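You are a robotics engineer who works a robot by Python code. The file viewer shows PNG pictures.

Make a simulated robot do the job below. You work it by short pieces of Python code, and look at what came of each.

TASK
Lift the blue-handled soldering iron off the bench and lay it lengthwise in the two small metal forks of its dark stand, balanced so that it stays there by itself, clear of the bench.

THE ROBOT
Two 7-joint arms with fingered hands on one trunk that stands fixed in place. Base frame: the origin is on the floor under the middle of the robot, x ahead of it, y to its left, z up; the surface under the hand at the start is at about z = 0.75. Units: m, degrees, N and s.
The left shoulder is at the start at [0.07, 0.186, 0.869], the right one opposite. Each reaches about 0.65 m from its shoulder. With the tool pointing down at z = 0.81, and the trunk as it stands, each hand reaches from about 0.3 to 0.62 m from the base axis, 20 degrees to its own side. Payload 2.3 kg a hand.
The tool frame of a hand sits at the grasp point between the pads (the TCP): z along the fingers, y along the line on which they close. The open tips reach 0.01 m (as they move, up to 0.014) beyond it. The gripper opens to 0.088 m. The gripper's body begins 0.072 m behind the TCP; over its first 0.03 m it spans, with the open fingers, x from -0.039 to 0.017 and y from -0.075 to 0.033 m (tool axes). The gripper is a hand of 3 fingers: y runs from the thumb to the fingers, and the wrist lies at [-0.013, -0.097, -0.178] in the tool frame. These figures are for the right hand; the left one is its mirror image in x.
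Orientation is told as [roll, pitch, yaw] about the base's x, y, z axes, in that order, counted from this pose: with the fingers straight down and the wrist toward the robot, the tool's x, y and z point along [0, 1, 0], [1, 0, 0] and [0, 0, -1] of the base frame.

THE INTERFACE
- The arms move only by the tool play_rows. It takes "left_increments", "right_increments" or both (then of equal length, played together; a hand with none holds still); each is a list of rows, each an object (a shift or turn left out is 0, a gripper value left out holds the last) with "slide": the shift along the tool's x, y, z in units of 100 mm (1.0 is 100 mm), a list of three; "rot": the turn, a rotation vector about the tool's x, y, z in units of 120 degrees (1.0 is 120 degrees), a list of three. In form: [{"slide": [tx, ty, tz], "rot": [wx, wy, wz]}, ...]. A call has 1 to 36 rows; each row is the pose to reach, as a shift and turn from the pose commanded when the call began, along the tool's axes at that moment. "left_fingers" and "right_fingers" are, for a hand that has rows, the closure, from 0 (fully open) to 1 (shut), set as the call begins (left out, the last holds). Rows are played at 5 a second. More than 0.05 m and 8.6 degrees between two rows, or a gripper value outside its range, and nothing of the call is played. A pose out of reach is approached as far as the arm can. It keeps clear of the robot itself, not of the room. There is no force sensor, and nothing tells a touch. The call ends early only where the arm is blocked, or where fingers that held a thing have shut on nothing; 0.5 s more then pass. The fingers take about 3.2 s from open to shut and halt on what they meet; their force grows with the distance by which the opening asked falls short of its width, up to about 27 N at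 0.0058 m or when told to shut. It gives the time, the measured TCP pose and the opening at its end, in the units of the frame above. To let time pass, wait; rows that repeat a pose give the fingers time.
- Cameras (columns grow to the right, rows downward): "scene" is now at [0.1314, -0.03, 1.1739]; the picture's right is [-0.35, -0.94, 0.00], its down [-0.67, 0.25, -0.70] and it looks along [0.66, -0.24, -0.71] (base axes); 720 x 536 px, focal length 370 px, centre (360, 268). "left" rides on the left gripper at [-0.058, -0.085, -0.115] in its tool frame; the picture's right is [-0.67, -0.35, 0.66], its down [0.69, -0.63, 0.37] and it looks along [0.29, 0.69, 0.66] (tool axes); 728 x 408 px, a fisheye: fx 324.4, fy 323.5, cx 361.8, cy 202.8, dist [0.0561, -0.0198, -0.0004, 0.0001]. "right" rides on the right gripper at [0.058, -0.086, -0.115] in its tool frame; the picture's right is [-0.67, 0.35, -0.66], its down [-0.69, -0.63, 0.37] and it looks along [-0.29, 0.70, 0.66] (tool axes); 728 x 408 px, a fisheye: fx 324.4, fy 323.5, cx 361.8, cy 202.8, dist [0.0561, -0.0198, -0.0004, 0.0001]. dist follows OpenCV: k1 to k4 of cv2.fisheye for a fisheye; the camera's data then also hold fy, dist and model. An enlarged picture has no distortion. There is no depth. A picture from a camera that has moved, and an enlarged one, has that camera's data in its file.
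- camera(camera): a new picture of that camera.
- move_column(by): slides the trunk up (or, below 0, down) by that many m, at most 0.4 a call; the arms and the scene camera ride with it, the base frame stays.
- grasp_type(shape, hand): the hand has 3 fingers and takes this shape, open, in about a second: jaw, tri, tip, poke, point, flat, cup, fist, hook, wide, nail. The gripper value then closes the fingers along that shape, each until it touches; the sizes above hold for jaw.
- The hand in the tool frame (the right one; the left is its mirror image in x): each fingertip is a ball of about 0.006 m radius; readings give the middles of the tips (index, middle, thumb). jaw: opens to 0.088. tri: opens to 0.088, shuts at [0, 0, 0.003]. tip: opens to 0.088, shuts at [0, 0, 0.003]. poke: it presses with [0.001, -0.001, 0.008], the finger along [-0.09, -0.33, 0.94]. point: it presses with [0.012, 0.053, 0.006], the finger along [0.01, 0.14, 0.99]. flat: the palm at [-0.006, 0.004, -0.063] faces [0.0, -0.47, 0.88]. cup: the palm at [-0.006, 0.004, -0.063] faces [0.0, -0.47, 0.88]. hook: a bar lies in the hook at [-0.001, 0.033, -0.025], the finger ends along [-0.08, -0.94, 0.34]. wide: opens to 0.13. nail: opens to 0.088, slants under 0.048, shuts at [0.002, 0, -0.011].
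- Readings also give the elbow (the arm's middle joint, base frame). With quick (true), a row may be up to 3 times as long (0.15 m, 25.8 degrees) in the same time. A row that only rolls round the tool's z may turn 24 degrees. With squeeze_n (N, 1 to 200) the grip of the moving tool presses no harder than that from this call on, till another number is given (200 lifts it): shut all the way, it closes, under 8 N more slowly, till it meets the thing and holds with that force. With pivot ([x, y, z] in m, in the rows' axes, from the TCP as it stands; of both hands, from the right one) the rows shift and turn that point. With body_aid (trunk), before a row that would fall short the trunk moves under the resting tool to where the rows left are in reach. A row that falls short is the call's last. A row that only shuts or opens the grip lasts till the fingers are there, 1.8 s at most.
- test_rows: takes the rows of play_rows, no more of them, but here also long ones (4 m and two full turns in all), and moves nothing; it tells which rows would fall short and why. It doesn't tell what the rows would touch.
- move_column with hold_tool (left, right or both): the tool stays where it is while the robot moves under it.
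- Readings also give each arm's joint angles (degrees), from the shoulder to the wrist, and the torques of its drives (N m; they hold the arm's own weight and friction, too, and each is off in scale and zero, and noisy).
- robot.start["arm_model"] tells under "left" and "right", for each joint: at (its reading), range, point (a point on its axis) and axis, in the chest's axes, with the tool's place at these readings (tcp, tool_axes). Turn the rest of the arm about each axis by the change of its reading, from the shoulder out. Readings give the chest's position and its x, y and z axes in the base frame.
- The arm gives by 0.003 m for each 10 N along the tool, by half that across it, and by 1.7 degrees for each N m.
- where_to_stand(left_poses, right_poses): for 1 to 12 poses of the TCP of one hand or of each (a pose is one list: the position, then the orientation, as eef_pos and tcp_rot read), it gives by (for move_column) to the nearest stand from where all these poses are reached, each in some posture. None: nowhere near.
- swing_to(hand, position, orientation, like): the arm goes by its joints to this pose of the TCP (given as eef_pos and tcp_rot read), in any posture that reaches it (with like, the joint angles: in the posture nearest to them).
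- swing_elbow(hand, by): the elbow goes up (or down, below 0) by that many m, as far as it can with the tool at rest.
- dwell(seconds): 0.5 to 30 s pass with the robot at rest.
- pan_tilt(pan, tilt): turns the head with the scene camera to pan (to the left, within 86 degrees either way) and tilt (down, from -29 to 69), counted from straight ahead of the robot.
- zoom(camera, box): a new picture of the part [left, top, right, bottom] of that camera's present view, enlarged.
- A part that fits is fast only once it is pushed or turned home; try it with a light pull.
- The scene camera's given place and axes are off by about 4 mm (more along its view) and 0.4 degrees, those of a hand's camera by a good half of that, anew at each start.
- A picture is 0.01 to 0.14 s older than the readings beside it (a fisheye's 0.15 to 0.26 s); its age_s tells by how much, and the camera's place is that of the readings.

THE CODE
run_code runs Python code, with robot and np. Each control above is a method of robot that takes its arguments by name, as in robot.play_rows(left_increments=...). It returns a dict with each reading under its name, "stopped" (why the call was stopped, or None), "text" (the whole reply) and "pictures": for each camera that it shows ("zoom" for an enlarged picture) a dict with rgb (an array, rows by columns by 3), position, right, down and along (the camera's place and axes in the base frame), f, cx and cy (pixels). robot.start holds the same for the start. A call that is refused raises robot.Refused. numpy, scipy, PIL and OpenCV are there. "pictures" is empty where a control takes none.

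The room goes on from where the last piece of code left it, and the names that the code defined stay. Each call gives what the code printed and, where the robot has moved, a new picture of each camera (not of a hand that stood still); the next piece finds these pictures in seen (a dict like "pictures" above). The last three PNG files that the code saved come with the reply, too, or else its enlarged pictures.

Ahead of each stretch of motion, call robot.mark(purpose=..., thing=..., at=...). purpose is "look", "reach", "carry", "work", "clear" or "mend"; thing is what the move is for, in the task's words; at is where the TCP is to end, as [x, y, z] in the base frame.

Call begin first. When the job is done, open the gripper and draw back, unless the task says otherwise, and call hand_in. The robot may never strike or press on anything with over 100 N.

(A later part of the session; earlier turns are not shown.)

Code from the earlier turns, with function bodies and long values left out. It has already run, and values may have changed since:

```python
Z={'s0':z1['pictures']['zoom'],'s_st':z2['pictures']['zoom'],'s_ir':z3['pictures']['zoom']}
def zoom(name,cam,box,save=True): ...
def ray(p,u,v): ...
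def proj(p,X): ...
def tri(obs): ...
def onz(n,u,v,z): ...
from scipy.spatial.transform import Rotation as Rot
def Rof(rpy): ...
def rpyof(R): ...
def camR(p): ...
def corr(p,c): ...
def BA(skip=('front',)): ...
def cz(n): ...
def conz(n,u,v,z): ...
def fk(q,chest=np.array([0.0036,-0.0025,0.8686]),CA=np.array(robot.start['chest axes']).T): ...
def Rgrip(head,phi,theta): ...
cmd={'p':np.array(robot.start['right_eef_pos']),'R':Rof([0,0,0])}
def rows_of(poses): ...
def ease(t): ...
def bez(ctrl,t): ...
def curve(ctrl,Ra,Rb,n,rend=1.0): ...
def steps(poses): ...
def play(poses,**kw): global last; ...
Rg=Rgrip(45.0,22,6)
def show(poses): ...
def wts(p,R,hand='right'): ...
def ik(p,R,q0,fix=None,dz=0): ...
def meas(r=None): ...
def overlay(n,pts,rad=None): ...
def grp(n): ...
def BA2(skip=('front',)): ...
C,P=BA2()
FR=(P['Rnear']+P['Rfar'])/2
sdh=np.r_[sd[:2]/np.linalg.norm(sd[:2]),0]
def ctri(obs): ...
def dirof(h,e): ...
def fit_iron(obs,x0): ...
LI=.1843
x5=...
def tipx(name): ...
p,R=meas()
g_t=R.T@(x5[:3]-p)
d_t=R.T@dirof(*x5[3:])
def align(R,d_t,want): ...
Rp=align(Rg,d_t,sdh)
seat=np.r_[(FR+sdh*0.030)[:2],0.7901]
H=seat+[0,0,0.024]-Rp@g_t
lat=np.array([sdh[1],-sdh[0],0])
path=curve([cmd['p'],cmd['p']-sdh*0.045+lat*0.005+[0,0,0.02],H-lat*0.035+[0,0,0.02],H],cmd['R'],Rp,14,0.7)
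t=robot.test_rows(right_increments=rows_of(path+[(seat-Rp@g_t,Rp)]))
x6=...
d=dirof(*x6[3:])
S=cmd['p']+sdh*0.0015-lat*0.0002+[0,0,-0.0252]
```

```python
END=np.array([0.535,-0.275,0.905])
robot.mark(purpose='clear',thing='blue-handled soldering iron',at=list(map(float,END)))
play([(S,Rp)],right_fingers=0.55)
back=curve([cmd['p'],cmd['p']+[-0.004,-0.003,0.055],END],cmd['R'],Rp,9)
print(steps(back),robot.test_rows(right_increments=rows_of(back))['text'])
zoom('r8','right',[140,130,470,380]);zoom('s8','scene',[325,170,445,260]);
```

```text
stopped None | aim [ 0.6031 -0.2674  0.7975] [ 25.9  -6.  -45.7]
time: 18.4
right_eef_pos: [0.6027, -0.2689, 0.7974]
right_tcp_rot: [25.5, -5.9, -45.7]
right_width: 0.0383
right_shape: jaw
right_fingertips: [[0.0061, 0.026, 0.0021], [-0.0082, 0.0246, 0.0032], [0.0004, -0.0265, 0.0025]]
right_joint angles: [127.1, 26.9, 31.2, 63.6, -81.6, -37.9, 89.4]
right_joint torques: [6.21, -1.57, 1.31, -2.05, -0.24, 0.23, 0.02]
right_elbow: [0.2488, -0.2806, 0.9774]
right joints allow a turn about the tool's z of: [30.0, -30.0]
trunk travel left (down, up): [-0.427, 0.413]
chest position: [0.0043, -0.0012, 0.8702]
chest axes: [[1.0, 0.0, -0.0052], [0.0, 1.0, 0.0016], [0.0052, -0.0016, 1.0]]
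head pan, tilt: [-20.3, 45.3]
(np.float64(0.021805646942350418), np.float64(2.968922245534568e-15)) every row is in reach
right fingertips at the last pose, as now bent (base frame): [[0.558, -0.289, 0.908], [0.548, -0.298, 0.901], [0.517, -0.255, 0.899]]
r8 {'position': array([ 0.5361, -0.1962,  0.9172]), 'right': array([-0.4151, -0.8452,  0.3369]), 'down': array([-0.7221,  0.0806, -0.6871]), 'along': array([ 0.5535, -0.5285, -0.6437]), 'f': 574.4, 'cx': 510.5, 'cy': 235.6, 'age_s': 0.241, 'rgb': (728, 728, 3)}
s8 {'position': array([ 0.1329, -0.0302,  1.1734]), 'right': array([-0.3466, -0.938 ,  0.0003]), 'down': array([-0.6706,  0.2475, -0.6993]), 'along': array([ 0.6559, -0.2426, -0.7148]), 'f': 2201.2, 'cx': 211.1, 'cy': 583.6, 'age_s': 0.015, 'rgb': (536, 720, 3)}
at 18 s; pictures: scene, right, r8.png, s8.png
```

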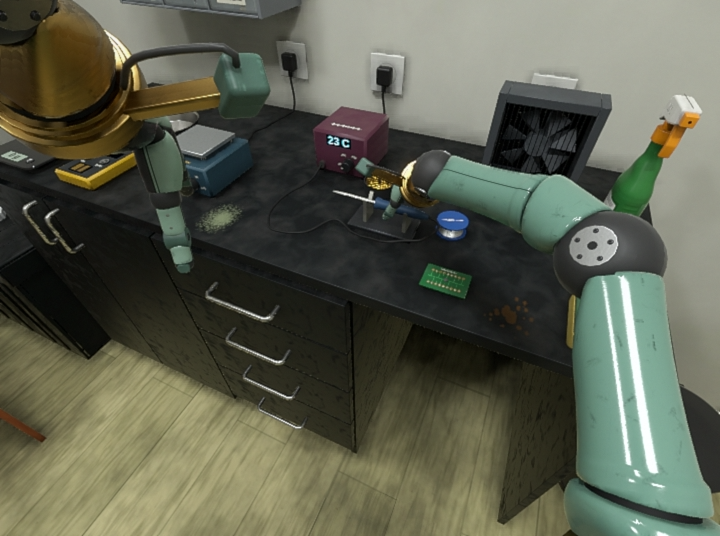

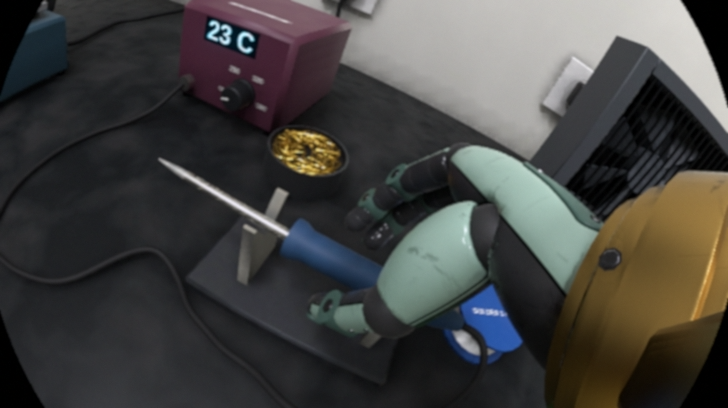

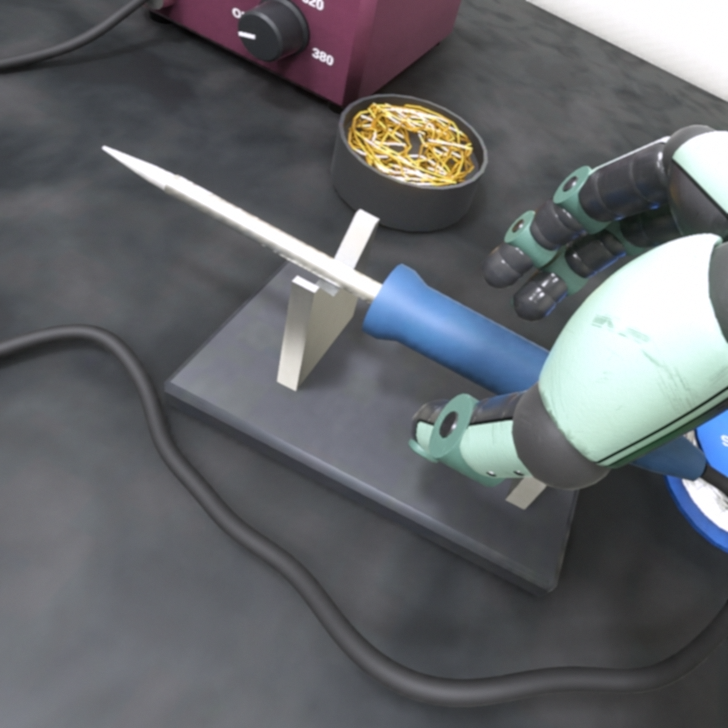

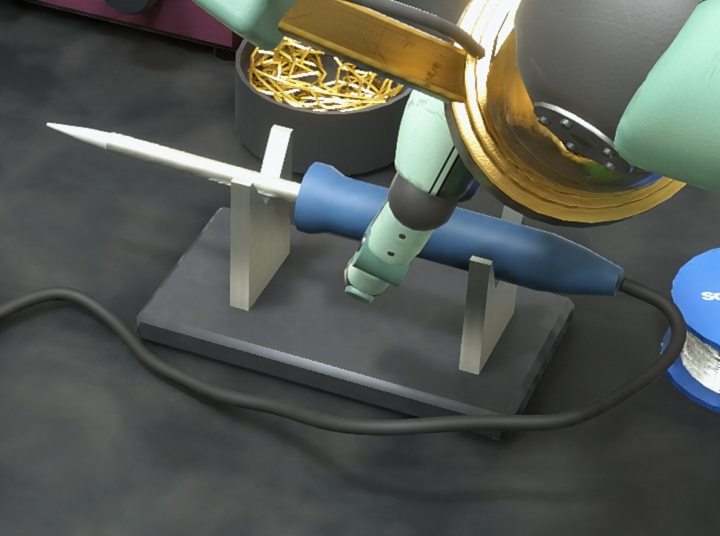

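```python
play(back,right_fingers=0.0)
zoom('s9','scene',[325,170,445,260],save=False)
robot.dwell(seconds=3)
zoom('s10','scene',[325,170,445,260]);zoom('l10','left',[480,0,640,110]);zoom('r10','right',[200,170,480,400])
for n in ('s9','s10'):
    im=Z[n]['rgb'].astype(float);m=(im[...,2]-im[...,0]>30);m[:,640:]=False;m[:140]=False;v,u=np.nonzero(m);print(n,u.mean(),v.mean(),len(u))
```

```text
stopped None | aim [ 0.535 -0.275  0.905] [ 25.9  -6.  -45.7]
time: 20.6
right_eef_pos: [0.5345, -0.2752, 0.9064]
right_tcp_rot: [25.7, -5.9, -45.8]
right_width: 0.0818
right_shape: jaw
right_fingertips: [[0.0057, 0.0495, 0.0022], [-0.0094, 0.0498, 0.003], [0.0003, -0.0493, 0.0013]]
right_joint angles: [150.9, 34.4, 32.4, 77.5, -77.2, -52.9, 83.0]
right_joint torques: [4.58, -3.24, 1.65, -2.04, -0.22, 0.2, -0.01]
right_elbow: [0.1828, -0.3055, 1.0282]
right joints allow a turn about the tool's z of: [40.0, -90.0]
trunk travel left (down, up): [-0.427, 0.413]
chest position: [0.004, -0.0017, 0.8701]
chest axes: [[1.0, 0.0, -0.0045], [0.0, 1.0, 0.0018], [0.0045, -0.0018, 1.0]]
head pan, tilt: [-20.3, 45.3]
s9 {'position': array([ 0.1321, -0.0305,  1.1741]), 'right': array([-0.3466, -0.938 , -0.0001]), 'down': array([-0.6701,  0.2477, -0.6997]), 'along': array([ 0.6564, -0.2424, -0.7144]), 'f': 2201.2, 'cx': 211.1, 'cy': 583.6, 'age_s': 0.021, 'rgb': (536, 720, 3)}
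s10 {'position': array([ 0.1322, -0.0304,  1.1741]), 'right': array([-0.3466, -0.938 , -0.0001]), 'down': array([-0.6702,  0.2476, -0.6997]), 'along': array([ 0.6563, -0.2424, -0.7145]), 'f': 2201.2, 'cx': 211.1, 'cy': 583.6, 'age_s': 0.025, 'rgb': (536, 720, 3)}
l10 {'position': array([ 0.3176, -0.0365,  1.1065]), 'right': array([-0.348 , -0.6697, -0.6561]), 'down': array([-0.6319,  0.6845, -0.3635]), 'along': array([ 0.6925,  0.2881, -0.6614]), 'f': 774.5, 'cx': -300.4, 'cy': 858.2, 'age_s': 0.208, 'rgb': (728, 728, 3)}
r10 {'position': array([ 0.4675, -0.2028,  1.0243]), 'right': array([-0.4149, -0.846 ,  0.335 ]), 'down': array([-0.7201,  0.0802, -0.6892]), 'along': array([ 0.5562, -0.5271, -0.6424]), 'f': 700.9, 'cx': 428.3, 'cy': 140.6, 'age_s': 0.231, 'rgb': (728, 728, 3)}
s9 445.3921591505746 233.7351963129339 17141
s10 445.7310634818665 233.75699351749108 17123
at 24 s; pictures: scene, right, s10.png, l10.png, r10.png
```

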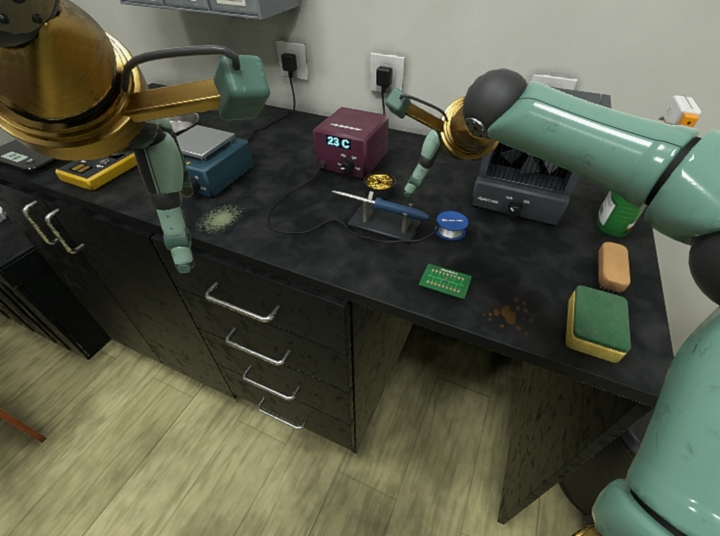

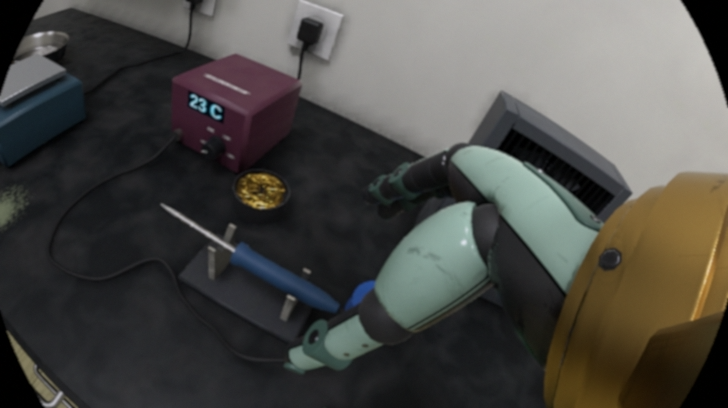

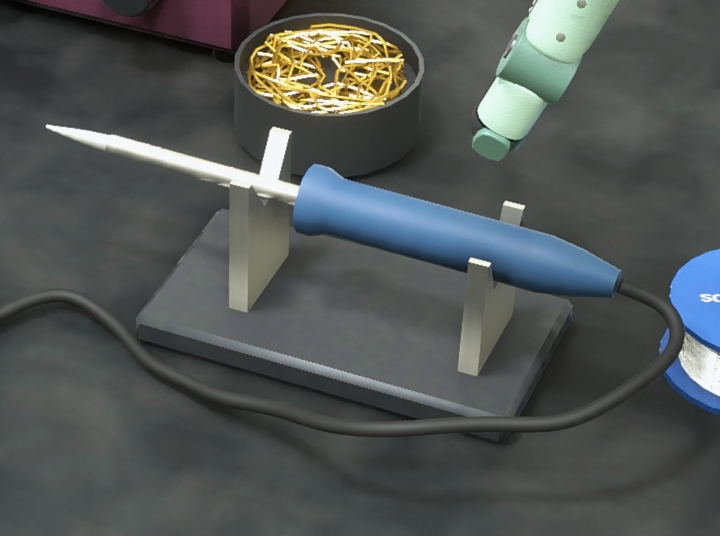

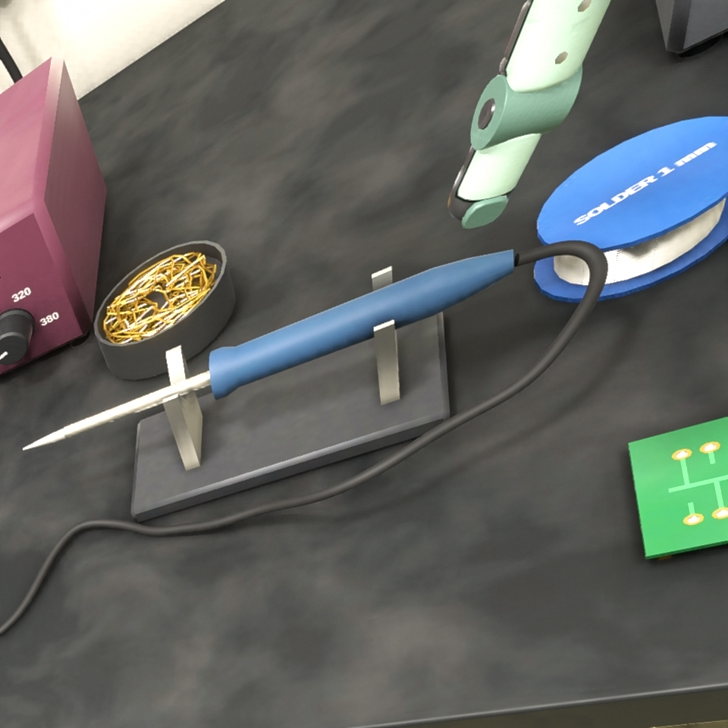

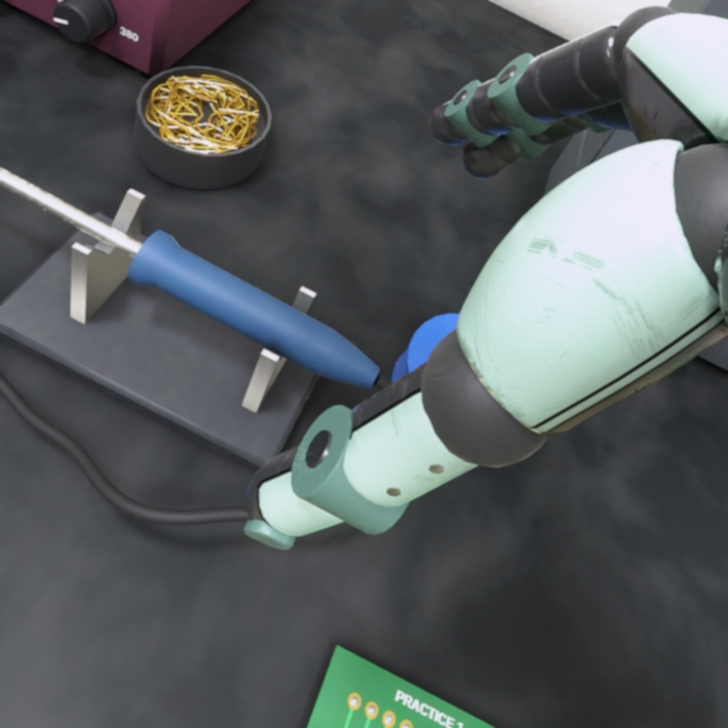

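Request:
hand_in()

```text
Handed in.
```

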